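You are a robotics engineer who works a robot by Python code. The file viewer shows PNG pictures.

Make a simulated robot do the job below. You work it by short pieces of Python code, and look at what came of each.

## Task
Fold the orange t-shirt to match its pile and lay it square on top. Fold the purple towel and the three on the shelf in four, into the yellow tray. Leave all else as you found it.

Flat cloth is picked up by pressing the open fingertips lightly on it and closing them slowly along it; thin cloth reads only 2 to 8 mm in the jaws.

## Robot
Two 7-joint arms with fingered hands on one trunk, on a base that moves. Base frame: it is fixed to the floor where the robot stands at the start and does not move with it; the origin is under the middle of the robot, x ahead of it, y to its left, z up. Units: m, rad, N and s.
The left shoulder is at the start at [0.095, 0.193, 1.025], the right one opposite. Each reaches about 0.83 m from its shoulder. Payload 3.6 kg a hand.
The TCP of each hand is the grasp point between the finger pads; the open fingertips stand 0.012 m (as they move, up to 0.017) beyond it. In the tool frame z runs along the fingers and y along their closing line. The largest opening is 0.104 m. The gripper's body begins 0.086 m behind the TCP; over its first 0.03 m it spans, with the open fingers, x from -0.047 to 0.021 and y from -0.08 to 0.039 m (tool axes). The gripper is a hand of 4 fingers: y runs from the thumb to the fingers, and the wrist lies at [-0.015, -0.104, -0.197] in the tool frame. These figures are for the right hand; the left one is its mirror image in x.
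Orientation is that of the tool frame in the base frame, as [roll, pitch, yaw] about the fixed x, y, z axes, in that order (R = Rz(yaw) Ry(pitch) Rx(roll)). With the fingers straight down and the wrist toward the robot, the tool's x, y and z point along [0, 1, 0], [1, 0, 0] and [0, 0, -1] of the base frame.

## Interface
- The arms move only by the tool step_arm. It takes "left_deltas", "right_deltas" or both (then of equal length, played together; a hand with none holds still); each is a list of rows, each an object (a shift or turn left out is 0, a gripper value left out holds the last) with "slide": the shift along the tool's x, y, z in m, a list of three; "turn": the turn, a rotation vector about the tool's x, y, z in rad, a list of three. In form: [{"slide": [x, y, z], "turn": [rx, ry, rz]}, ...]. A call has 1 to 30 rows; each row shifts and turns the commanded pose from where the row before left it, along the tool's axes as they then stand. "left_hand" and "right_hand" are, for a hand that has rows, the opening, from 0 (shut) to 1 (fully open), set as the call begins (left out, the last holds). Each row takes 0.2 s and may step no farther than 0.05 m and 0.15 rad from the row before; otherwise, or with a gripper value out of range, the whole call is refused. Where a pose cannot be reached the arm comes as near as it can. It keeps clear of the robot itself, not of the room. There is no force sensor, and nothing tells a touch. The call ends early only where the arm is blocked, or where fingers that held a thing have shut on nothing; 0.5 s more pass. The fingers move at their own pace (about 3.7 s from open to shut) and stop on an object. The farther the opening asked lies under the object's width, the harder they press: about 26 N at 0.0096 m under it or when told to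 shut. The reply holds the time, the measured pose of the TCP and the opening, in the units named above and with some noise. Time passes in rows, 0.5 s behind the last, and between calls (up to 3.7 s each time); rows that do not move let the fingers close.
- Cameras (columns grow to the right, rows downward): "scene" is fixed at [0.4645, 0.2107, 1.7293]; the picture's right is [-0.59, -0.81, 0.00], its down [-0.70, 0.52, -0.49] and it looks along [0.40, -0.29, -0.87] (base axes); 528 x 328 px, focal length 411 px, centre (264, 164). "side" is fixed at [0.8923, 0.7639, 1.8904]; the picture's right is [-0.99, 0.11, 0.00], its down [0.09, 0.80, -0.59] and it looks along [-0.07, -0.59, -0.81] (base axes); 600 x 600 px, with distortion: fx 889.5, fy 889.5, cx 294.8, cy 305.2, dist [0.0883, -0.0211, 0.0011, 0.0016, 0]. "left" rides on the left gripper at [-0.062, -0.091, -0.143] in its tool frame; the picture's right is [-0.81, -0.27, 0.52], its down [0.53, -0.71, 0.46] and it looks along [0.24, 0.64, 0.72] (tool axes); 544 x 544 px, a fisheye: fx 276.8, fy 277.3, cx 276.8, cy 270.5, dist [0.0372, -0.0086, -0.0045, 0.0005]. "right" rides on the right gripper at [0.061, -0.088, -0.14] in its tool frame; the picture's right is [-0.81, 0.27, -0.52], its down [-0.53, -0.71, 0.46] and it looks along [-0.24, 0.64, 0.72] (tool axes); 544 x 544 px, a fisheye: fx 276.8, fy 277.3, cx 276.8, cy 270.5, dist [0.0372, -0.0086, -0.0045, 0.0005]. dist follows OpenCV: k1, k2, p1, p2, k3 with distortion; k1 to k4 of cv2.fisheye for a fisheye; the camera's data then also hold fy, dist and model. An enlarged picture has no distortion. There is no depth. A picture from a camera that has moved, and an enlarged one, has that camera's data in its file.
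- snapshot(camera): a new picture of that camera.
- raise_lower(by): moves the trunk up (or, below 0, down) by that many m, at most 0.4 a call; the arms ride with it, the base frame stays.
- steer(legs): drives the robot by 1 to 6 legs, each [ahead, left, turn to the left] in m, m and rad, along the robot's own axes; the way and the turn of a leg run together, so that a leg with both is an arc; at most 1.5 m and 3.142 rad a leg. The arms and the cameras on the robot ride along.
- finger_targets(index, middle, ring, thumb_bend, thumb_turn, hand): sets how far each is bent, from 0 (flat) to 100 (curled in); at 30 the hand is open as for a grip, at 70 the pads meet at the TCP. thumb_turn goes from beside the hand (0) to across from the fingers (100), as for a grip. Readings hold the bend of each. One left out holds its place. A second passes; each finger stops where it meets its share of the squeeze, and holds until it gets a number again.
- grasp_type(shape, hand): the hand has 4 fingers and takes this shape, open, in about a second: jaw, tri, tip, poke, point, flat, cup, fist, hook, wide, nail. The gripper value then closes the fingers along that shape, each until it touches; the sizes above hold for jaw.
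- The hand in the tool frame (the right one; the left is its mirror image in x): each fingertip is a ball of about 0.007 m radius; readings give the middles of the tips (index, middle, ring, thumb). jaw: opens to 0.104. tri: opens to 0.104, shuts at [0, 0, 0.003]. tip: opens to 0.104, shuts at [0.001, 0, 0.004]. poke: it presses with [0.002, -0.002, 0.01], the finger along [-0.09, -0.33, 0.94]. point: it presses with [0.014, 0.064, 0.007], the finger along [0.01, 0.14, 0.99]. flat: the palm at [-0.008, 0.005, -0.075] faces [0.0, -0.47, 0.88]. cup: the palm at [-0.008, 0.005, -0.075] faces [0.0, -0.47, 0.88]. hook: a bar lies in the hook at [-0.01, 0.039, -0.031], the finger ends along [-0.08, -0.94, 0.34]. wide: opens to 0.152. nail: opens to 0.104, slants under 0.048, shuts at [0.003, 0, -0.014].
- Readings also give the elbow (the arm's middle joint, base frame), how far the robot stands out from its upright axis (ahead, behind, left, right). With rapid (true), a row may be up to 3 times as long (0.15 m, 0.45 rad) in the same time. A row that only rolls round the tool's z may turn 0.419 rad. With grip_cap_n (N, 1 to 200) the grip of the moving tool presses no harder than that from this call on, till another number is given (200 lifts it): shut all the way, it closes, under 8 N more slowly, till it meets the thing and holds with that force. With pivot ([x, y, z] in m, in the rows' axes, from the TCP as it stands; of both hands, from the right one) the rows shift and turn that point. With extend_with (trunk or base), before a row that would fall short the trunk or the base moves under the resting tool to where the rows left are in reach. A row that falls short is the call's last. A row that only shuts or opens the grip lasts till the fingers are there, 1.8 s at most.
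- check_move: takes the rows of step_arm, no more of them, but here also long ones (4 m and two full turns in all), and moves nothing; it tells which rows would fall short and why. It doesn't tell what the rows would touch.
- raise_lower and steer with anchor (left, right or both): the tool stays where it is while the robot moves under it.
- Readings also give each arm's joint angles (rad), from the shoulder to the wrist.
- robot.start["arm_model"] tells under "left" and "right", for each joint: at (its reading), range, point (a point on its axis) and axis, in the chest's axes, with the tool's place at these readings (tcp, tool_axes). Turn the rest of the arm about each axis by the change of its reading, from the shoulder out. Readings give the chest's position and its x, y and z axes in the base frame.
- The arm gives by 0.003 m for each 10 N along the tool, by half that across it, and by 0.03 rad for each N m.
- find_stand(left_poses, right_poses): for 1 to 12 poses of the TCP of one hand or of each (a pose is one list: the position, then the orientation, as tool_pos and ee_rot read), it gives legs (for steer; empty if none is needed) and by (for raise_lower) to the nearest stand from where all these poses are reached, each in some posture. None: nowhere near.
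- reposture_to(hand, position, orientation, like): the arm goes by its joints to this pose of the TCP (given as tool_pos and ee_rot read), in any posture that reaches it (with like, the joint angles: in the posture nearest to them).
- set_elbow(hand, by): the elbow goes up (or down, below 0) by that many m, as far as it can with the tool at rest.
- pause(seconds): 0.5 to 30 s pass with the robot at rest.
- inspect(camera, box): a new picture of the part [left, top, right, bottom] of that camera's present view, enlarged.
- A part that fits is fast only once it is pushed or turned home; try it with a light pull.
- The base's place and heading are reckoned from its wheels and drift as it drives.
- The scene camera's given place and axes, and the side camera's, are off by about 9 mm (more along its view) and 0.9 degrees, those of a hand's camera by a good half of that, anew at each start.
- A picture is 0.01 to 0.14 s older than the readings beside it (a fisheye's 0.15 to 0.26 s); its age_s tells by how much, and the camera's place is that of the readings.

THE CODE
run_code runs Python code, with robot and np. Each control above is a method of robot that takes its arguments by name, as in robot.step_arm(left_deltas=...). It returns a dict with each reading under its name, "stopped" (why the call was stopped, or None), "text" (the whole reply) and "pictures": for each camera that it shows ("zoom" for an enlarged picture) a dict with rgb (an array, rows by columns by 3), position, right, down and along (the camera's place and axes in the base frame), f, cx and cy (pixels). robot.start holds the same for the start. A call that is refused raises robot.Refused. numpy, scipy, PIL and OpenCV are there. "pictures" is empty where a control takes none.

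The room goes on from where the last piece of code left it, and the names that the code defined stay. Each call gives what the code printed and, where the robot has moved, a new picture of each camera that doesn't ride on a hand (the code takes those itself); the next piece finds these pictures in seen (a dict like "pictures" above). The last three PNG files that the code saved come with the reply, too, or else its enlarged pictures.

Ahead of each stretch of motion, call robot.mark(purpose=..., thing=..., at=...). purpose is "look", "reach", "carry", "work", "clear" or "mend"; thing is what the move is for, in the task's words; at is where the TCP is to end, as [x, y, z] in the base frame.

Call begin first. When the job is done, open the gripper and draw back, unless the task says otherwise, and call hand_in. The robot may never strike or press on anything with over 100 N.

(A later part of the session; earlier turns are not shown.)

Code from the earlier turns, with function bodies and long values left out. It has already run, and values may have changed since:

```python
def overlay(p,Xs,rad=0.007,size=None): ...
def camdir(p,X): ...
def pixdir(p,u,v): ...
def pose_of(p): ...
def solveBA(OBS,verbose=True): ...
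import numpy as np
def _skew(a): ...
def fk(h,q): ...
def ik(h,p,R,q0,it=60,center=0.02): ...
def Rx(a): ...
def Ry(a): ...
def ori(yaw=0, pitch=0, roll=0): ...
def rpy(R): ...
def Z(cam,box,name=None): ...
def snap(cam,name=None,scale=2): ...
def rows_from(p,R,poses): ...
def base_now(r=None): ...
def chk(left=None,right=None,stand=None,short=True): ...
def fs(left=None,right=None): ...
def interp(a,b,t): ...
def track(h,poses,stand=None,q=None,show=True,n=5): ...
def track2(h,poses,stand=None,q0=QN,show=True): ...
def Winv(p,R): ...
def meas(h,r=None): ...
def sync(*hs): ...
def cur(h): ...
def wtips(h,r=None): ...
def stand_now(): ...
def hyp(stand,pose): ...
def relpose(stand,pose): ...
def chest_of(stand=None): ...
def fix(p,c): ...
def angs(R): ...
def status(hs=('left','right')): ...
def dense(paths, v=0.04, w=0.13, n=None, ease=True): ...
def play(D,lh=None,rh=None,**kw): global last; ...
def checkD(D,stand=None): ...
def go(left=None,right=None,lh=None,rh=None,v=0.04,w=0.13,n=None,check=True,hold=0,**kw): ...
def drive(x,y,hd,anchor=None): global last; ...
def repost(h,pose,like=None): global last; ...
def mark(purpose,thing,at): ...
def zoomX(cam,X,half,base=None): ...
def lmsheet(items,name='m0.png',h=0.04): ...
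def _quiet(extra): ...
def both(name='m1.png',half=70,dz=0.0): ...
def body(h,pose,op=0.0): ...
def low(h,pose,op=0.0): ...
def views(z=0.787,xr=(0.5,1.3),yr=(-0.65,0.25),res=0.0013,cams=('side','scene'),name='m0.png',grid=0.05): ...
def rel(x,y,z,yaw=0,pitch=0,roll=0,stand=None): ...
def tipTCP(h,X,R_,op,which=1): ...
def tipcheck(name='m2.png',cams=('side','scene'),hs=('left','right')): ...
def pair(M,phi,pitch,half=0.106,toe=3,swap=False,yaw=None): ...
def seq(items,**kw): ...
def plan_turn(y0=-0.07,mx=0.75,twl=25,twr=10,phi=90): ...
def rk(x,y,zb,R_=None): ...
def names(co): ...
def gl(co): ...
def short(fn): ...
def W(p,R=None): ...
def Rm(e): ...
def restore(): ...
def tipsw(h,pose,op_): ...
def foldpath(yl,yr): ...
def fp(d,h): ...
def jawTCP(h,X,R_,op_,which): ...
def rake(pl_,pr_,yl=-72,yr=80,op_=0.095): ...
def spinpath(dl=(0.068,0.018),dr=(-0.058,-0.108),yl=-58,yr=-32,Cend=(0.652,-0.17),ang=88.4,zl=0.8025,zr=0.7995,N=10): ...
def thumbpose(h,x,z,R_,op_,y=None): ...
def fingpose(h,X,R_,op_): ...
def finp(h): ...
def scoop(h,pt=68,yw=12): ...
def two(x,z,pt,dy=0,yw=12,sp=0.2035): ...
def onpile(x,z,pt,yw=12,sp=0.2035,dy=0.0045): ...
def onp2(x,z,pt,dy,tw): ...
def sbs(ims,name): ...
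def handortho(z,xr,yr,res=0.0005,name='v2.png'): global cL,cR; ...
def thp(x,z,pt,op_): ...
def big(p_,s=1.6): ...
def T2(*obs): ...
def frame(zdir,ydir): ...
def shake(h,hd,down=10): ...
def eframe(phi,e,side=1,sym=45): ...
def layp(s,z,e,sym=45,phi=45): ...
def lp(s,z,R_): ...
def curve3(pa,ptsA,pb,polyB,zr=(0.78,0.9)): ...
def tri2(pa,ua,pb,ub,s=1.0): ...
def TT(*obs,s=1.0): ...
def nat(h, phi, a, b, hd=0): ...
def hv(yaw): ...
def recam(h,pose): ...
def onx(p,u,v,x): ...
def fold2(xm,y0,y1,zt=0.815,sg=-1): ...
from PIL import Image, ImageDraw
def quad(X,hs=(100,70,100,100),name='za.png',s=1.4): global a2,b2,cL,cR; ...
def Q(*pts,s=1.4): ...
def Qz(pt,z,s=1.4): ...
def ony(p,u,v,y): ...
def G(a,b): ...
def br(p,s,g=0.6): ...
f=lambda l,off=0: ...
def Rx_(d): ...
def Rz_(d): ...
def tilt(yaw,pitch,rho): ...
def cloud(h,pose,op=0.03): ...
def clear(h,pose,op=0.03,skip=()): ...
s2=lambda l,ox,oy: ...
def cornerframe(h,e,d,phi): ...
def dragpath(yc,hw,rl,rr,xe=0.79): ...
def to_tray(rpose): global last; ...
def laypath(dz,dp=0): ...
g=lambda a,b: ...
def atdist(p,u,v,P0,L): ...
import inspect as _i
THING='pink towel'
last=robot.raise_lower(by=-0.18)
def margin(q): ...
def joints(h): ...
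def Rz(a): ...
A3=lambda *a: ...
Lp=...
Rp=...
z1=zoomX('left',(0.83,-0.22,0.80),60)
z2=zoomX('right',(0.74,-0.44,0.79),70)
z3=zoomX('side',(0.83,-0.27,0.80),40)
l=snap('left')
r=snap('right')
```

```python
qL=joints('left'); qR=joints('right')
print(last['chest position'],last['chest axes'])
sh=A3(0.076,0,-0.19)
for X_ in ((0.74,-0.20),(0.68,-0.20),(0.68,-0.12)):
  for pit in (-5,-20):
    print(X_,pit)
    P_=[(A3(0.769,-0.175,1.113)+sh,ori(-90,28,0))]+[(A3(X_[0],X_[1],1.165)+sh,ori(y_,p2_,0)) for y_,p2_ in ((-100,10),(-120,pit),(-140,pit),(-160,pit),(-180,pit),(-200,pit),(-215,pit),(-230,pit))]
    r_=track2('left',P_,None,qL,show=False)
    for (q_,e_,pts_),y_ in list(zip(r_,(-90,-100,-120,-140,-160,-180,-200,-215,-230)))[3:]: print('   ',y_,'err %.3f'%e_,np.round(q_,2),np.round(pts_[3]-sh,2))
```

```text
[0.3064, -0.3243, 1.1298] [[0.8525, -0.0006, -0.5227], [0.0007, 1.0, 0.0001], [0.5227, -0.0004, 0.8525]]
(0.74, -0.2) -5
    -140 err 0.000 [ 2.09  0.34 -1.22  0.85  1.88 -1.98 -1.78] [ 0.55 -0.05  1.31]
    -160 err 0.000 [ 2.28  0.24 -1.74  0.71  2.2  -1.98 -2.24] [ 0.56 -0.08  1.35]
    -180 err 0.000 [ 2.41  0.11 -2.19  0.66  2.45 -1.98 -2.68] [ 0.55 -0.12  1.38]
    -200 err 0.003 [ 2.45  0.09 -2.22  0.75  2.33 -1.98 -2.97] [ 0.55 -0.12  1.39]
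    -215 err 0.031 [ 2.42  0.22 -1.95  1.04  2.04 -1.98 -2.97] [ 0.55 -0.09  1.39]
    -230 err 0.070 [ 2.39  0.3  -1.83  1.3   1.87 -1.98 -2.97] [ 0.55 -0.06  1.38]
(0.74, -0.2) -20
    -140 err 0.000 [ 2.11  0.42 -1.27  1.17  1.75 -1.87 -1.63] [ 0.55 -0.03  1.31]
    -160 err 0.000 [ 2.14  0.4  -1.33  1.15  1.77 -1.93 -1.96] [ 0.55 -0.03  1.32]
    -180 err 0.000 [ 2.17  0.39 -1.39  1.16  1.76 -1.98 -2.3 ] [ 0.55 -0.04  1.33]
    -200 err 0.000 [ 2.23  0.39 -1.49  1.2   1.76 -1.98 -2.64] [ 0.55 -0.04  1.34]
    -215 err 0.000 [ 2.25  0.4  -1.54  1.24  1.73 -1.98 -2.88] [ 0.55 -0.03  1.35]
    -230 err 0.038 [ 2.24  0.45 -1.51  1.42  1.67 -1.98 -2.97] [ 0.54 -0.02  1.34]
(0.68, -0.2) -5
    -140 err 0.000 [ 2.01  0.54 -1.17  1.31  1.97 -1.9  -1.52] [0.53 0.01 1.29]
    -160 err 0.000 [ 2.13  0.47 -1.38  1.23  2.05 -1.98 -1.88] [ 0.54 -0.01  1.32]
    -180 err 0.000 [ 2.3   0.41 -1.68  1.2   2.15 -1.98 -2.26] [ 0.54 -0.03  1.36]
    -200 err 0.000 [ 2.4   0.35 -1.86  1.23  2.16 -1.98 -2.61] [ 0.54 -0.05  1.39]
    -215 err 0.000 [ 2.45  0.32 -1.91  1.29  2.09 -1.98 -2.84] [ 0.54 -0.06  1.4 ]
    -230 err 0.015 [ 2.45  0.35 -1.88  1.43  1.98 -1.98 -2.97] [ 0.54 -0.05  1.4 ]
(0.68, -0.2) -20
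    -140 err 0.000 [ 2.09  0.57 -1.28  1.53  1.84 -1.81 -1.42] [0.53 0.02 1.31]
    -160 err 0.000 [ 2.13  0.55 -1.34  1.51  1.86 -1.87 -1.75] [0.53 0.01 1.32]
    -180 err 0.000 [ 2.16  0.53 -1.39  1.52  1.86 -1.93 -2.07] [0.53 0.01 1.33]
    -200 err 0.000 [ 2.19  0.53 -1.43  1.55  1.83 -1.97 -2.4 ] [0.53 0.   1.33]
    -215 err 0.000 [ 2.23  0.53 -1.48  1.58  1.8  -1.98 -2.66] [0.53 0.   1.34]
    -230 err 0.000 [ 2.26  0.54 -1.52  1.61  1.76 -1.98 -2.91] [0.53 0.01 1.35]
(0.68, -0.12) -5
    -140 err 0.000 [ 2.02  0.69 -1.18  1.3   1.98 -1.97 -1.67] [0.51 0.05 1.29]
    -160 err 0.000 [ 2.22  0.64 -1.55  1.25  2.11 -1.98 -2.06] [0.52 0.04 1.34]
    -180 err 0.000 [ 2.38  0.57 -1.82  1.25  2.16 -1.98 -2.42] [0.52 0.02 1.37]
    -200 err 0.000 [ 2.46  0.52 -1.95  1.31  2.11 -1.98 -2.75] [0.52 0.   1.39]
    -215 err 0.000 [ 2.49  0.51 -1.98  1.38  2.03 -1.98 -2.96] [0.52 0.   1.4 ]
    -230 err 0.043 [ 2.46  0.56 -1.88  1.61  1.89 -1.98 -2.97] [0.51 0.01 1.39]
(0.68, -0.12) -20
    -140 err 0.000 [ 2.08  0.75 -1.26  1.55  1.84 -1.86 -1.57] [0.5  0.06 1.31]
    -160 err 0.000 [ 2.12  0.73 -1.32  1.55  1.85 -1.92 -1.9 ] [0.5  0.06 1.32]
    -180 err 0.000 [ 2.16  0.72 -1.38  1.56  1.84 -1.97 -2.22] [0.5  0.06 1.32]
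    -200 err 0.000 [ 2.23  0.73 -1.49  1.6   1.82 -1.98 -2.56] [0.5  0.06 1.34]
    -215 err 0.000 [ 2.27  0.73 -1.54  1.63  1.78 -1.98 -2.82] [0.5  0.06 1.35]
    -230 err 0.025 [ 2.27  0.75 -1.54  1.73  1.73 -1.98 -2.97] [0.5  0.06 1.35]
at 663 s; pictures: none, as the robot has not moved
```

```python
mark('mend',THING,[0.69,-0.21,1.175])
last=robot.raise_lower(by=0.18); sync('left'); sync('right')
status()
Lp=[(A3(0.725,-0.195,1.165),ori(-105,5,0)),(A3(0.69,-0.21,1.175),ori(-135,-15,0))]
print(chk(Lp,None))
```

```text
t 665.5 stopped None stand [ 0.247 -0.324  0.057] trunk [-0.532, 0.004]
  left [ 0.7689 -0.1751  1.1108] [-89.9  27.9  -0.6] err [0. 0. 0.] open 0.0 bend [67.0, 71.0, 72.0, 70.0, 100.0] tipz [1.1013 1.1031 1.1034 1.0962] q [ 1.09  0.4  -0.23  1.01  1.62 -1.75 -1.26] elb [ 0.51 -0.01  1.16]
  right [ 0.7906 -0.5198  1.117 ] [ 0.1 -2.1 -0. ] err [0. 0. 0.] open 0.04 bend [54.0, 55.0, 55.0, 55.0, 100.0] tipz [1.1047 1.1059 1.1092 1.1072] q [-0.76  2.56  0.58  1.7   1.48 -0.61  1.14] elb [ 0.48 -0.67  1.46]
every row is in reach
at 666 s; pictures: scene, side
```

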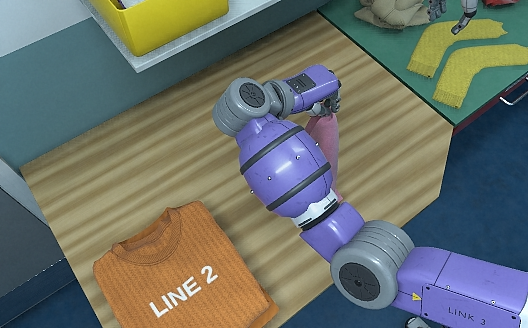

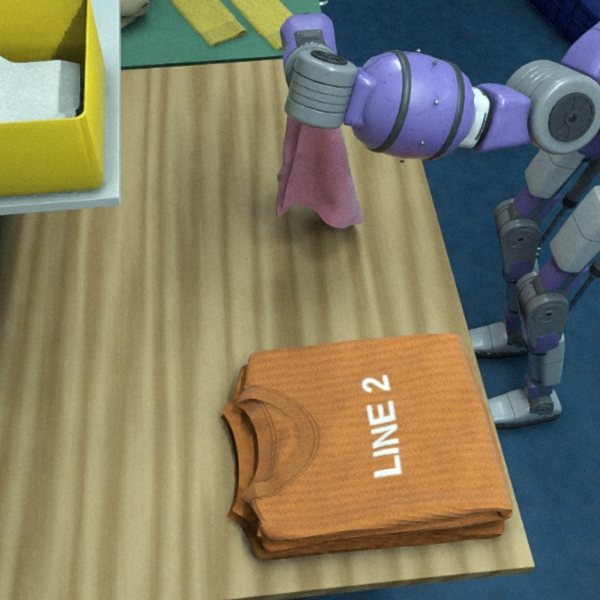

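```python
quad((0.78,-0.19,0.92),hs=(90,60,130,120),name='za.png')
```

```text
at 670 s; pictures: za.png
```

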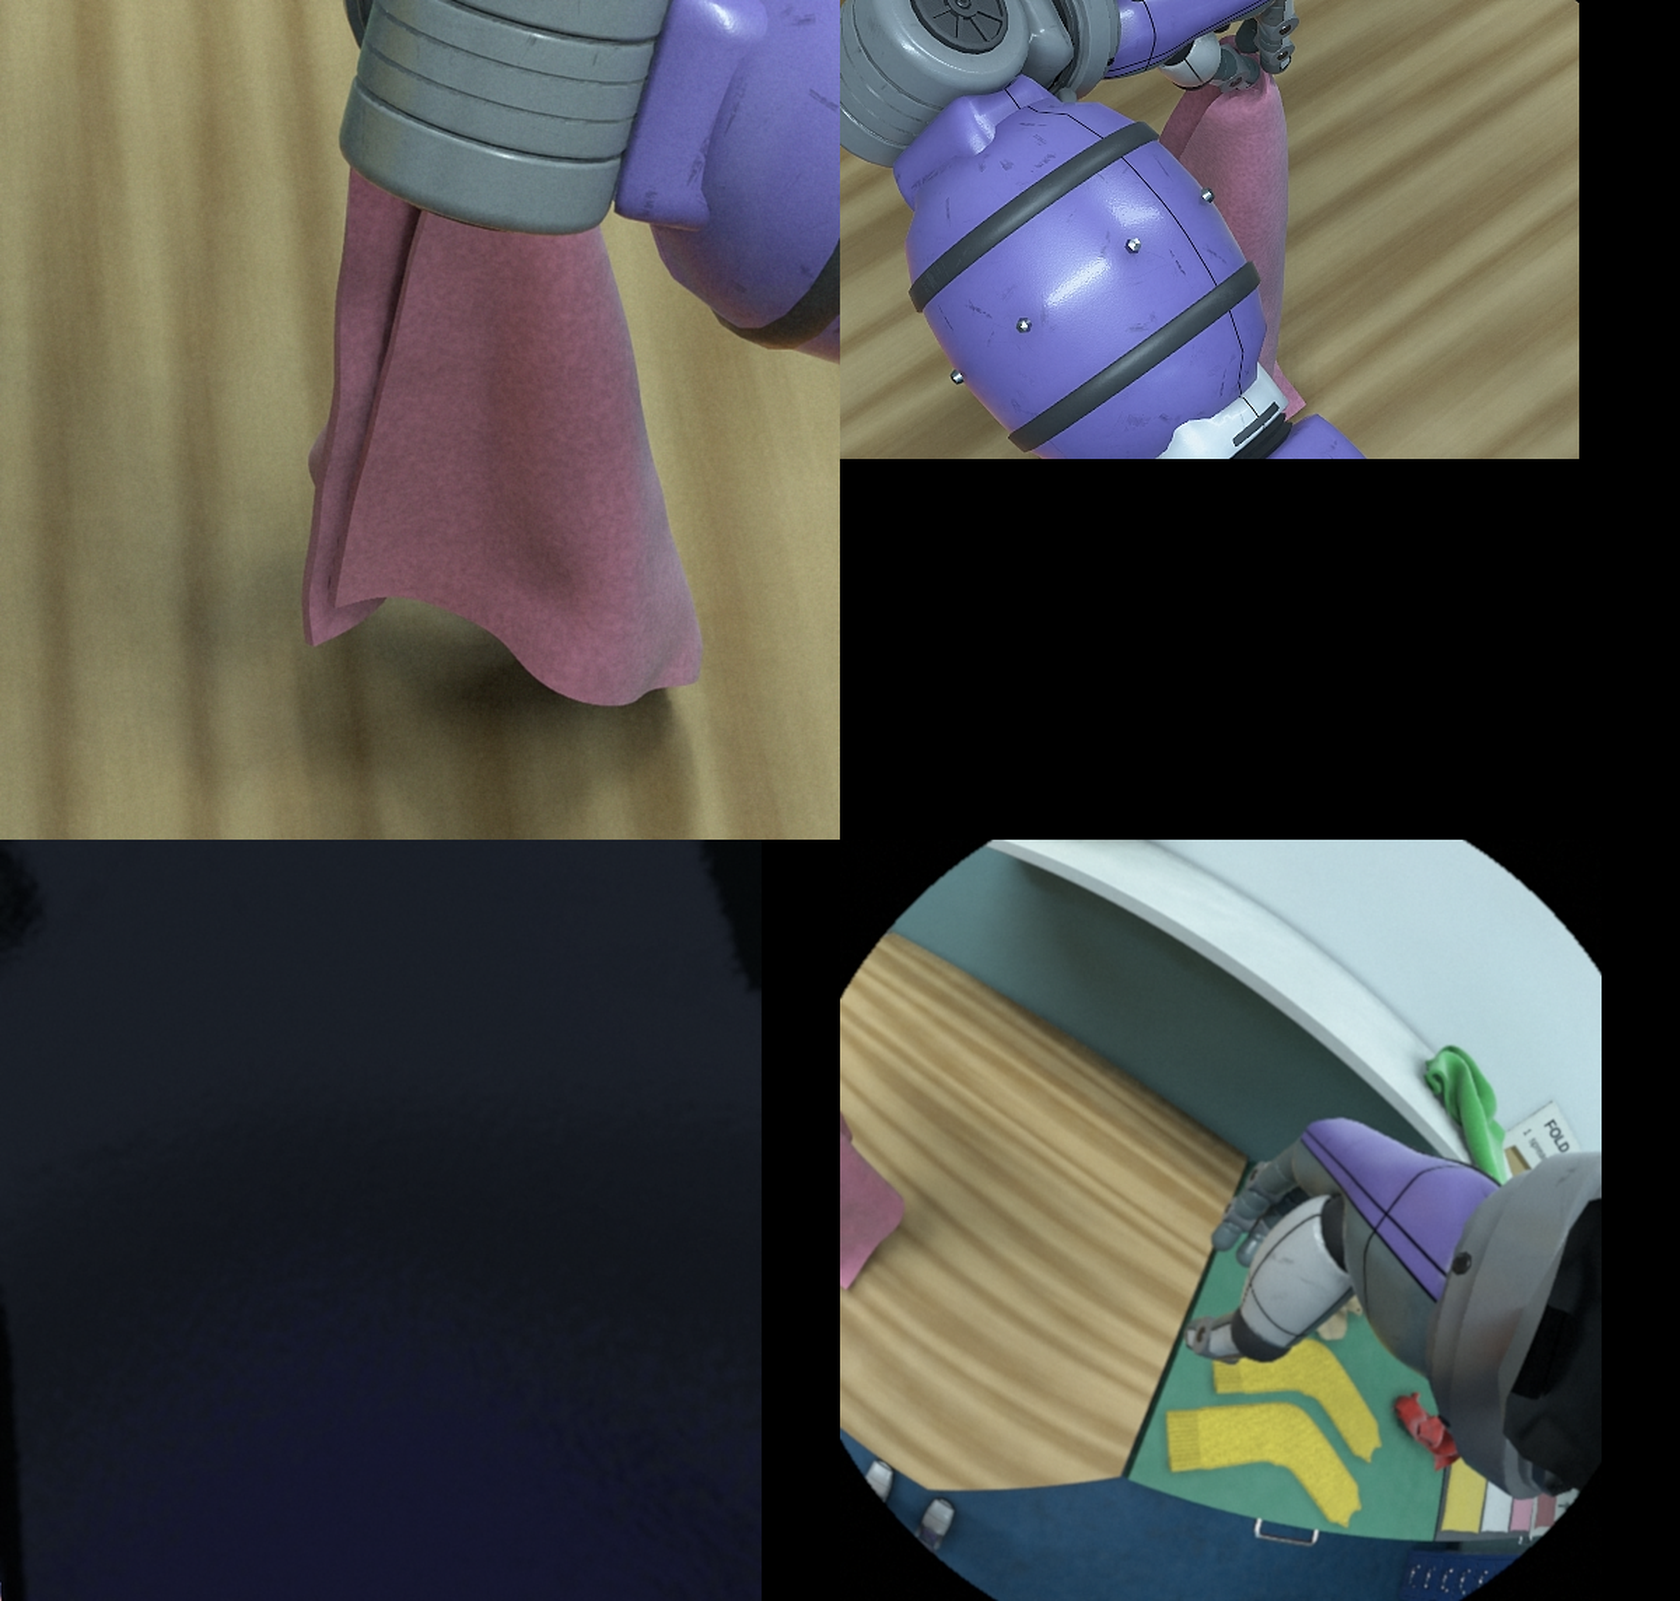

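```python
ok=go(left=Lp,v=0.025,w=0.11)
status()
```

```text
t 676.5 stopped None stand [ 0.247 -0.324  0.057] trunk [-0.532, 0.004]
  left [ 0.6902 -0.209   1.1778] [-135.2  -15.     0.3] err [0.2 1.  2.8] open 0.0 bend [67.0, 72.0, 72.0, 70.0, 100.0] tipz [1.1645 1.1671 1.1713 1.1692] q [ 1.68  0.54 -1.23  1.43  1.89 -1.82 -1.38] elb [0.54 0.01 1.31]
  right [ 0.79   -0.5197  1.1193] [ 0.2 -1.9  0. ] err [-0.6  0.1  2.3] open 0.04 bend [54.0, 55.0, 55.0, 55.0, 100.0] tipz [1.1071 1.1083 1.1116 1.1094] q [-0.75  2.56  0.58  1.7   1.48 -0.61  1.14] elb [ 0.48 -0.67  1.46]
at 677 s; pictures: scene, side
```

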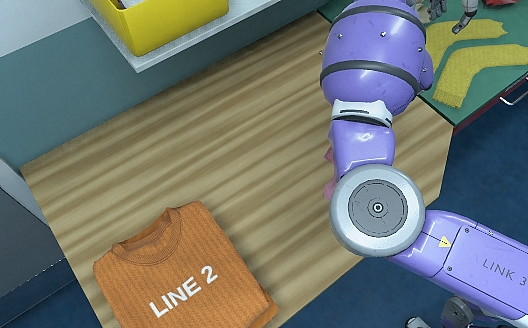

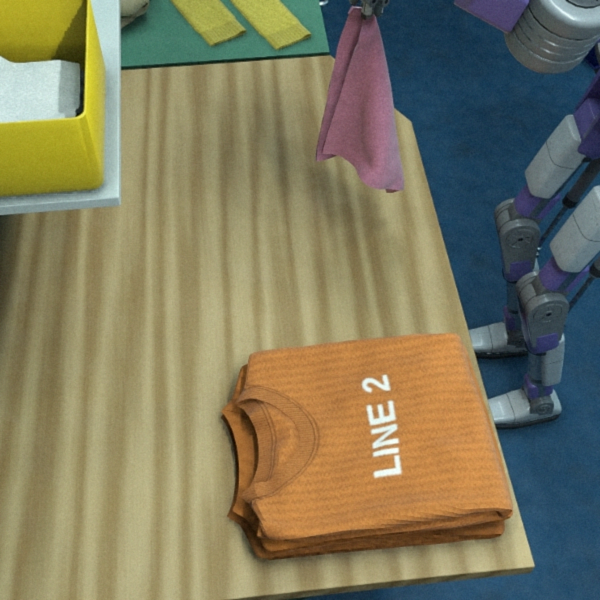

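```python
quad((0.71,-0.21,1.0),hs=(105,60,110,120),name='za.png')
```

```text
at 681 s; pictures: za.png
```

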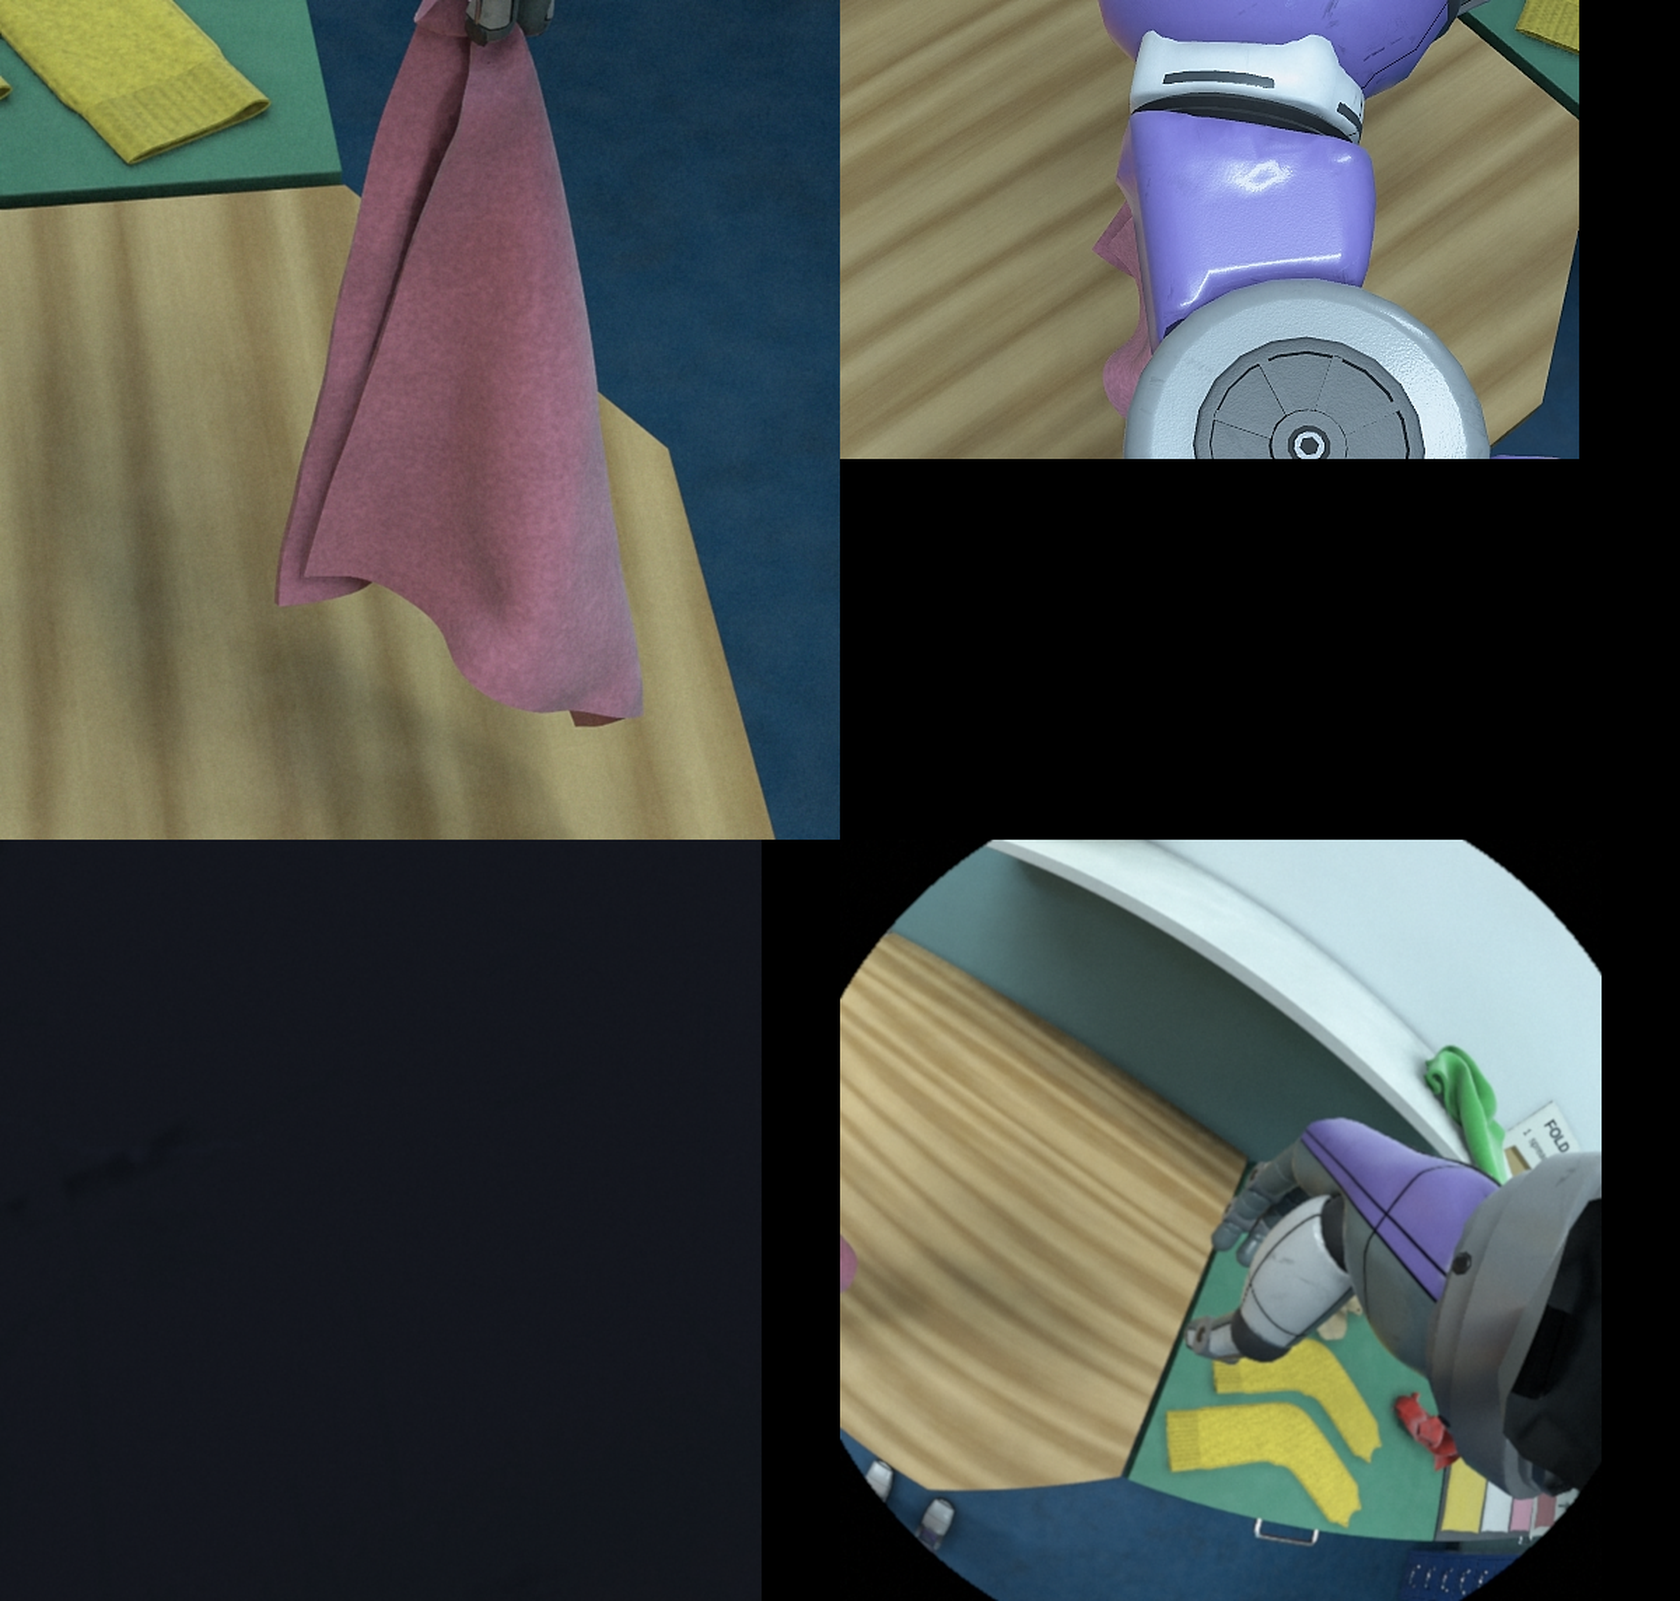

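```python
z1=zoomX('side',(0.765,-0.24,0.95),35); z2=zoomX('scene',(0.765,-0.24,0.95),22)
sbs([Image.fromarray(z['rgb']).resize((int(z['rgb'].shape[1]*1.6),int(z['rgb'].shape[0]*1.6)),Image.LANCZOS) for z in (z1,z2)],'zb.png')
P2=Q((280,605),(1093,248)); P4=Q((303,577),(1108,243))
```

```text
(array([ 0.7644, -0.1816,  0.9392]), array([0.3, 0.3]))
(array([ 0.7564, -0.1838,  0.9516]), array([0.6, 0.6]))
at 685 s; pictures: zb.png
```

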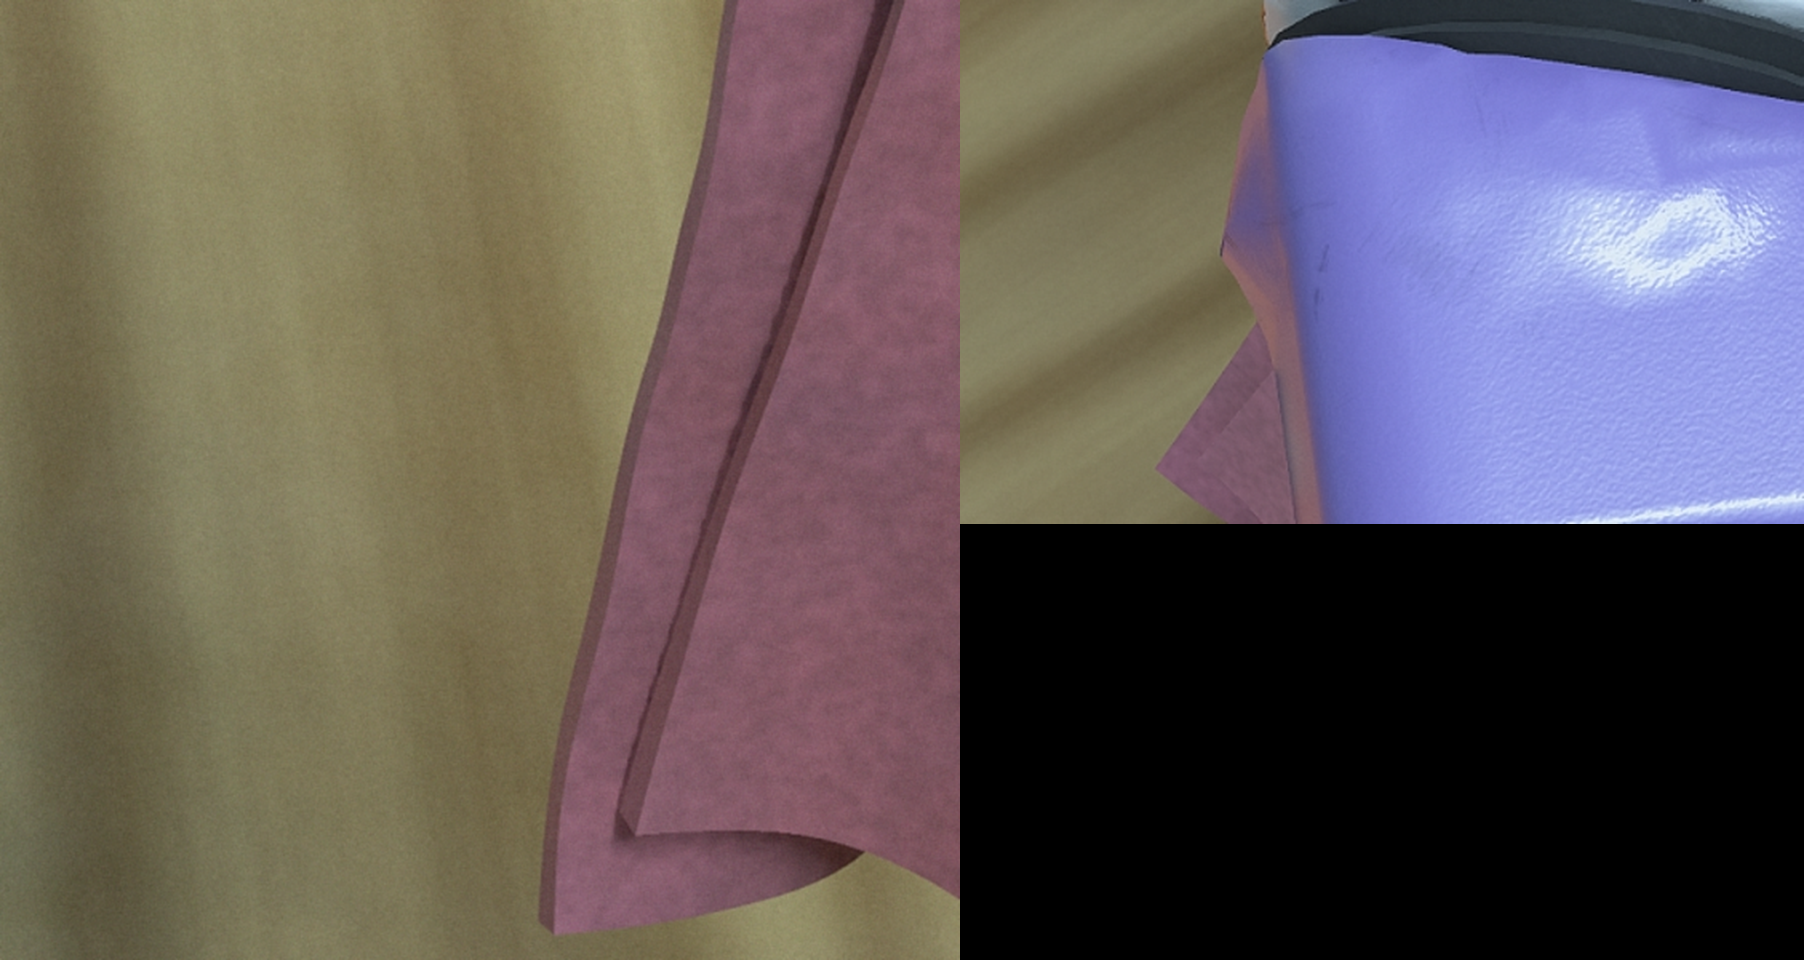

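```python
def sidehand(az,down=10):
    # right hand, fingers pointing to azimuth az and 'down' deg below horizontal, thumb on the robot side, index on top
    a=np.radians(az); dn=np.radians(down)
    z=np.array([np.cos(a)*np.cos(dn),np.sin(a)*np.cos(dn),-np.sin(dn)]); y=np.array([np.sin(a),-np.cos(a),0.])
    return np.column_stack([np.cross(y,z),y,z])
Lp=[(A3(0.69+0.06*t,-0.21+0.01*t,1.178+0.01*t),ori(-135+200*t,-15+8*t,0)) for t in (0.2,0.4,0.6,0.8,1.0)]
R0=cur('right'); Rg=sidehand(80,20)
from scipy.spatial.transform import Rotation as SR, Slerp as SL
sl=SL([0,1],SR.from_matrix([R0[1],Rg]))
pg=A3(0.725,-0.40,1.06)
Rp=[(R0[0]+(pg-R0[0])*t,sl(t).as_matrix()) for t in (0.2,0.4,0.6,0.8,1.0)]
print(angs(Rg)); print(chk(Lp,Rp))
qL=joints('left'); qR=joints('right')
a_=track2('left',Lp,None,qL); a_=track2('right',Rp+[(A3(0.73,-0.225,1.12),sidehand(60,5)),(A3(0.705,-0.255,0.96),sidehand(60,5))],None,qR)
```

```text
[-10.  -0.  70.]
right hand would fall short: row 4, 5 (row 4: joint 1, 7 at its end (1 is at the shoulder); short by 0.008 m and 0.07 rad; another posture of the arm reaches the last pose)
left [ 0.7  -0.21  1.18] err 0.000 [ 1.67  0.64 -1.23  1.51  1.81 -1.59 -0.75] elbow [0.52 0.04 1.31] wrist [ 0.72 -0.15  1.4 ]
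left [ 0.71 -0.21  1.18] err 0.000 [ 1.68  0.73 -1.25  1.67  1.59 -1.43 -0.02] elbow [0.51 0.06 1.31] wrist [ 0.69 -0.15  1.4 ]
left [ 0.73 -0.2   1.18] err 0.000 [ 1.73  0.73 -1.32  1.79  1.31 -1.49  0.78] elbow [0.51 0.06 1.32] wrist [ 0.66 -0.17  1.4 ]
left [ 0.74 -0.2   1.19] err 0.000 [ 1.84  0.62 -1.46  1.75  1.21 -1.72  1.51] elbow [0.52 0.03 1.35] wrist [ 0.66 -0.22  1.4 ]
left [ 0.75 -0.2   1.19] err 0.000 [ 1.95  0.43 -1.63  1.51  1.34 -1.92  2.13] elbow [ 0.54 -0.03  1.38] wrist [ 0.7  -0.27  1.4 ]
right [ 0.78 -0.5   1.11] err 0.000 [-0.85  2.39  0.7   1.79  1.34 -0.54  1.3 ] elbow [ 0.47 -0.71  1.42] wrist [ 0.67 -0.56  1.29]
right [ 0.76 -0.47  1.09] err 0.000 [-0.92  2.3   0.71  1.86  1.11 -0.36  1.6 ] elbow [ 0.46 -0.73  1.4 ] wrist [ 0.65 -0.57  1.26]
right [ 0.75 -0.45  1.08] err 0.000 [-1.12  2.18  0.86  1.91  0.68 -0.26  2.02] elbow [ 0.45 -0.76  1.35] wrist [ 0.63 -0.58  1.22]
right [ 0.74 -0.42  1.07] err 0.034 [-1.12  2.18  0.78  1.98 -0.15 -0.25  2.97] elbow [ 0.45 -0.76  1.35] wrist [ 0.61 -0.58  1.19]
right [ 0.72 -0.4   1.06] err 0.115 [-1.12  2.12  0.83  2.08 -0.05 -0.28  2.97] elbow [ 0.43 -0.77  1.35] wrist [ 0.59 -0.57  1.21]
right [ 0.73 -0.22  1.12] err 0.227 [-1.12  2.54  1.15  2.12  0.37 -0.86  2.97] elbow [ 0.52 -0.67  1.38] wrist [ 0.58 -0.4   1.29]
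right [ 0.7  -0.26  0.96] err 0.345 [-1.12  2.54  0.91  2.07  0.37 -0.72  2.97] elbow [ 0.52 -0.67  1.37] wrist [ 0.59 -0.44  1.23]
at 689 s; pictures: scene, side
```

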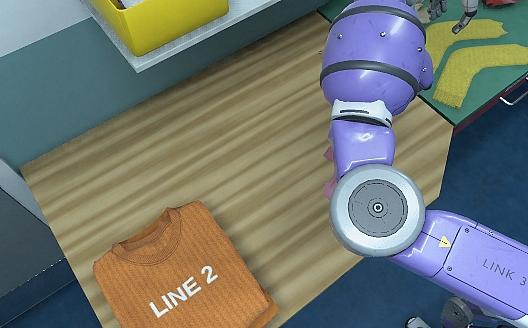

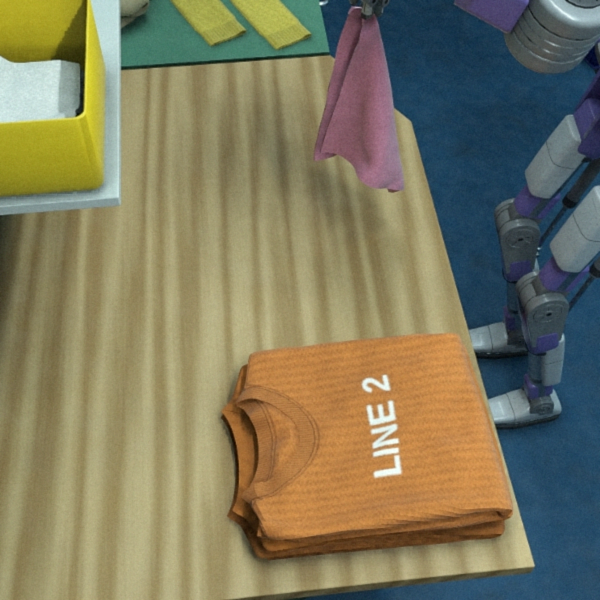

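```python
import types
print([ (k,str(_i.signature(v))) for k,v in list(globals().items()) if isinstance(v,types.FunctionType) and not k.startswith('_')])
a_=track2('right',[(pg,Rg),(A3(0.73,-0.225,1.12),sidehand(60,5)),(A3(0.705,-0.255,0.96),sidehand(60,5))],None,np.array([0.6,0.7,-0.3,1.8,0.3,-0.6,0.8]))
```

```text
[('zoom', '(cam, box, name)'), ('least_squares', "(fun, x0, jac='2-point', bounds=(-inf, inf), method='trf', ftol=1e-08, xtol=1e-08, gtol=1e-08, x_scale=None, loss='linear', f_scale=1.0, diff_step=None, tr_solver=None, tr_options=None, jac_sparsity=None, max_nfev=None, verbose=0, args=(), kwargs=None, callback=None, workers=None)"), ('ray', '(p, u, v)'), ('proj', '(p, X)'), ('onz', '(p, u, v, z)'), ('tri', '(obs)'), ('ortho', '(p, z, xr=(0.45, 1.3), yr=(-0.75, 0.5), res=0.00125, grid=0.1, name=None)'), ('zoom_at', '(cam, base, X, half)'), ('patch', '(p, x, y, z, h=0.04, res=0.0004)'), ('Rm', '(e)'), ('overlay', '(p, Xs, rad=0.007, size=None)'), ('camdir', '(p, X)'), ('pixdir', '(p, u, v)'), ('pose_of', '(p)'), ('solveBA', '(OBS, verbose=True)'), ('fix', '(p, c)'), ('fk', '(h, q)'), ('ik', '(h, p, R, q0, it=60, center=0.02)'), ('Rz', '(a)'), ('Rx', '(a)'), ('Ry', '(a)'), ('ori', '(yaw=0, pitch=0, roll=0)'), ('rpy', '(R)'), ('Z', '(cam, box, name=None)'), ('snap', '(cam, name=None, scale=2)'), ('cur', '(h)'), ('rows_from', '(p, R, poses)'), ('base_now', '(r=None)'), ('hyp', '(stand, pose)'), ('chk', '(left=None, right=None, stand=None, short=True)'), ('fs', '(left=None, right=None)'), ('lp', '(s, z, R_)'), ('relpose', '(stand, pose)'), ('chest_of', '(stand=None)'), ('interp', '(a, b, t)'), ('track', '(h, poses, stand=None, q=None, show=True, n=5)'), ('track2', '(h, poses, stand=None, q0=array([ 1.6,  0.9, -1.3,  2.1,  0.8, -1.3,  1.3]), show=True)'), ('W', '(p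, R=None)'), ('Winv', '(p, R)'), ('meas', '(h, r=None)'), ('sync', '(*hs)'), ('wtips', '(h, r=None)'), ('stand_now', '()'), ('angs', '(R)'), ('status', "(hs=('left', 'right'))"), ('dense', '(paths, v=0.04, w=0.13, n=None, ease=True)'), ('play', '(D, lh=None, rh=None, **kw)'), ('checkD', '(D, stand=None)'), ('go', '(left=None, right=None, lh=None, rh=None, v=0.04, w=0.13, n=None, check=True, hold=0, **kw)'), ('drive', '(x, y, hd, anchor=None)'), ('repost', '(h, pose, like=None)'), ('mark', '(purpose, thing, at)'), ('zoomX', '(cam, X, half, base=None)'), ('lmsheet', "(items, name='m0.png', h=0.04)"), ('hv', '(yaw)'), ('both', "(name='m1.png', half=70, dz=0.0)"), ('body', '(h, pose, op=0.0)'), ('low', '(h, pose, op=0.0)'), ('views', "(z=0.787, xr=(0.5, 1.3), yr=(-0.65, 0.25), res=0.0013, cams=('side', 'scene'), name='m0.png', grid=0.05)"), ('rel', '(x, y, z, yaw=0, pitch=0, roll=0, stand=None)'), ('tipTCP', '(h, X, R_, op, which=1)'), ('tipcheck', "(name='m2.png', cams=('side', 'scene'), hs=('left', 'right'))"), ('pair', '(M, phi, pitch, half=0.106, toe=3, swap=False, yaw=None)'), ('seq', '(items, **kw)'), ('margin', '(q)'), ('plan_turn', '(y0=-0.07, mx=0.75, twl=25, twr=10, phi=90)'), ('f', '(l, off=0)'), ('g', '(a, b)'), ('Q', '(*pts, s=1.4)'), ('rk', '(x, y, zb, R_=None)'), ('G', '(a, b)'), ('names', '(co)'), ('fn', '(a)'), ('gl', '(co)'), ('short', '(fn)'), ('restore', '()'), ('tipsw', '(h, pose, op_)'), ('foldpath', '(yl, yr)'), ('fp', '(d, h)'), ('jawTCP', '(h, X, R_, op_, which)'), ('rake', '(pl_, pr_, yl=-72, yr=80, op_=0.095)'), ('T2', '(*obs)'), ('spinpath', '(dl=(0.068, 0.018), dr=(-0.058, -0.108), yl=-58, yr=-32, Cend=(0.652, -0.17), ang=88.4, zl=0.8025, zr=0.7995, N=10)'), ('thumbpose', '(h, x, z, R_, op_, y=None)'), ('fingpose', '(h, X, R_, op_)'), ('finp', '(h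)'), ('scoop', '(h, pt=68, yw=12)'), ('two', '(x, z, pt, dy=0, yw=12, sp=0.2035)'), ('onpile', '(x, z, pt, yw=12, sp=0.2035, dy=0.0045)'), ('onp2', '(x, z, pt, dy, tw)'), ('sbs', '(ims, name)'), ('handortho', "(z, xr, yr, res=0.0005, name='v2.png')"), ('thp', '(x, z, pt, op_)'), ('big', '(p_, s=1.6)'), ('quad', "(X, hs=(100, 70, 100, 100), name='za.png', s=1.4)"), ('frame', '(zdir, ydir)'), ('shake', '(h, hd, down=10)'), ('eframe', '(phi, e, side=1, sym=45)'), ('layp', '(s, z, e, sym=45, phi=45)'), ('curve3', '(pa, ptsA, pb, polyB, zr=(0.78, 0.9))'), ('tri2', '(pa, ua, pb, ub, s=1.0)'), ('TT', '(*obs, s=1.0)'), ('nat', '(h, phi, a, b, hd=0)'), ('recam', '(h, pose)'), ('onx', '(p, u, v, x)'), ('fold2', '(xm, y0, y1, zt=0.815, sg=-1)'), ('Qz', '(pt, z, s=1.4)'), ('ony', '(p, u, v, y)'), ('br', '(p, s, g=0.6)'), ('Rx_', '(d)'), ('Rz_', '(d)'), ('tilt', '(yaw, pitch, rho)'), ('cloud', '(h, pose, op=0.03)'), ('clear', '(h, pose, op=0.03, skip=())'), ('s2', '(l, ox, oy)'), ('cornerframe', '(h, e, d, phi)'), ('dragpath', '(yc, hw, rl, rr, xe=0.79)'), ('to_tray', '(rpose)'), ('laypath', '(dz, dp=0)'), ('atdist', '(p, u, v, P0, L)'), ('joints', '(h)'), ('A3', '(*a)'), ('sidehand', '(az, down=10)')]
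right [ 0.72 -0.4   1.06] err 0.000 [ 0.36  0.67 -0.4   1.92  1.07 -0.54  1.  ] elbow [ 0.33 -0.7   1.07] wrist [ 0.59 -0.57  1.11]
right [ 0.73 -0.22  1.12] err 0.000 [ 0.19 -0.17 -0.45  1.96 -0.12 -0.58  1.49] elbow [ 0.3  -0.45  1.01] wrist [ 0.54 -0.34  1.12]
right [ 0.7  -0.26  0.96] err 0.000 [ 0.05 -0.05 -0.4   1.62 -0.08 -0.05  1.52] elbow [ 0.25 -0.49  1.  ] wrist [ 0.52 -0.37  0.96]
at 689 s; pictures: none, as the robot has not moved
```

```python
qT=a_[0][0]
o_=fk('right',qR); print([np.shape(x) for x in o_]); c_=chest_of(); print([np.shape(x) for x in c_])
for t in np.linspace(0,1,6):
    o_=fk('right',qR+(qT-qR)*t)
    print(t,np.round(c_[0]+c_[1]@o_[0],3),angs(c_[1]@o_[1]))
```

```text
[(3,), (3, 3), (7, 3), (7, 3)]
[(3,), (3, 3)]
0.0 [ 0.79  -0.519  1.12 ] [ 0.16570959 -1.81324798 -0.02595281]
0.2 [ 0.769 -0.677  1.144] [-15.02828051   3.01898645   6.60988749]
0.4 [ 0.72  -0.748  1.106] [-25.48467328   2.13155898  18.67978292]
0.6000000000000001 [ 0.697 -0.714  1.04 ] [-28.20353316  -1.99731129  34.08342167]
0.8 [ 0.71  -0.586  1.009] [-22.22097881  -4.36581026  51.85750517]
1.0 [ 0.725 -0.4    1.06 ] [-9.9992167   0.00052098 70.00042374]
at 689 s; pictures: none, as the robot has not moved
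```

```python
mark('reach',THING,[0.725,-0.40,1.06])
last=robot.set_elbow(hand='right',by=-0.28); sync('right'); status(['right'])
r_=chk(Lp,Rp); print(r_)
if r_.startswith('every'):
    ok=go(left=Lp,right=Rp,rh=0.33,v=0.03,w=0.125); status()
```

```text
t 690.1 stopped None stand [ 0.247 -0.324  0.057] trunk [-0.532, 0.004]
  right [ 0.7894 -0.5199  1.1196] [ 0.1 -1.9 -0.1] err [0. 0. 0.] open 0.04 bend [54.0, 55.0, 55.0, 55.0, 100.0] tipz [1.1074 1.1086 1.112  1.1098] q [-1.14  2.31  1.2   1.71  1.23 -1.02  1.02] elb [ 0.48 -0.72  1.37]
right hand would fall short: row 4, 5 (row 4: joint 1, 7 at its end (1 is at the shoulder); short by 0.009 m and 0.087 rad; another posture of the arm reaches the last pose)
at 690 s; pictures: scene, side
```

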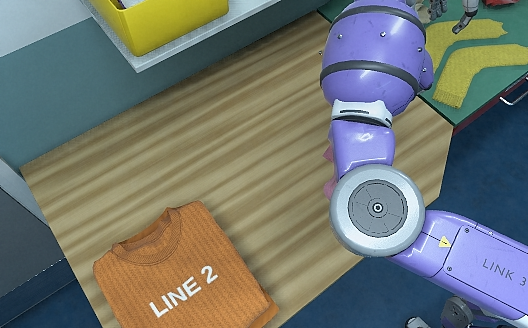

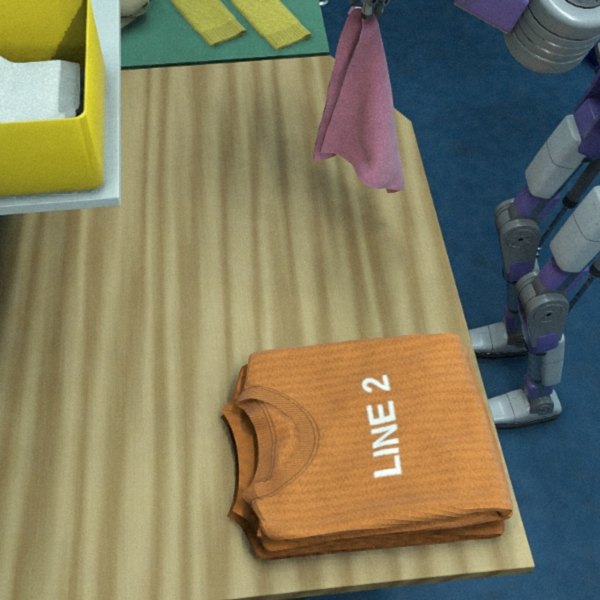

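```python
repost('right',(pg,Rg),like=[float(x) for x in qT])
status(['right'])
mark('work',THING,[0.75,-0.20,1.188])
ok=go(left=Lp,v=0.03,w=0.125); status()
```

```text
t 697.8 stopped None stand [ 0.247 -0.324  0.057] trunk [-0.532, 0.004]
  right [ 0.725  -0.3997  1.0602] [-9.9  0.  70. ] err [0. 0. 0.] open 0.0401 bend [54.0, 55.0, 55.0, 55.0, 100.0] tipz [1.0568 1.0412 1.0265 1.0512] q [ 0.38  0.71 -0.45  1.92  1.06 -0.49  1.05] elb [ 0.34 -0.71  1.08]
t 704.2 stopped None stand [ 0.247 -0.324  0.057] trunk [-0.532, 0.004]
  left [ 0.7499 -0.1994  1.1903] [64.8 -6.7 -0.1] err [-0.1  0.6  2.3] open 0.0 bend [68.0, 71.0, 72.0, 70.0, 100.0] tipz [1.1784 1.1787 1.1835 1.181 ] q [ 2.02  0.42 -1.74  1.52  1.42 -1.85  2.14] elb [ 0.54 -0.03  1.4 ]
  right [ 0.7249 -0.4002  1.0602] [-9.9  0.1 69.9] err [-0.1 -0.5  0. ] open 0.0401 bend [54.0, 55.0, 55.0, 55.0, 100.0] tipz [1.0568 1.0413 1.0265 1.0512] q [ 0.38  0.72 -0.45  1.92  1.06 -0.49  1.05] elb [ 0.34 -0.71  1.08]
at 704 s; pictures: scene, side
```

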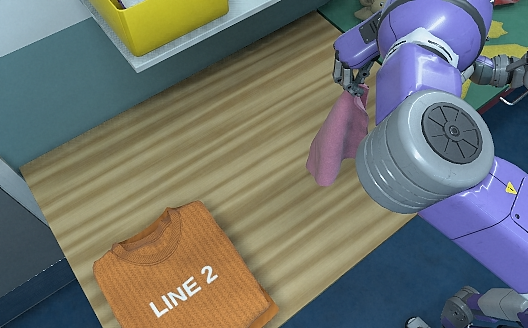

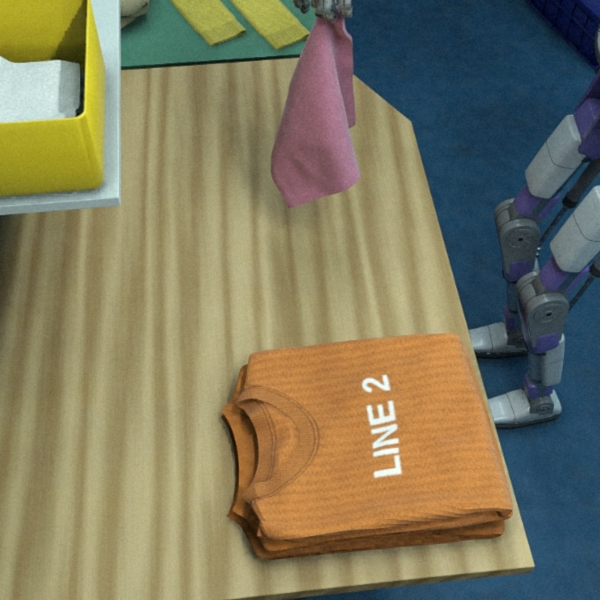

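```python
quad((0.72,-0.24,1.05),hs=(105,60,130,130),name='za.png')
```

```text
at 707 s; pictures: za.png
```

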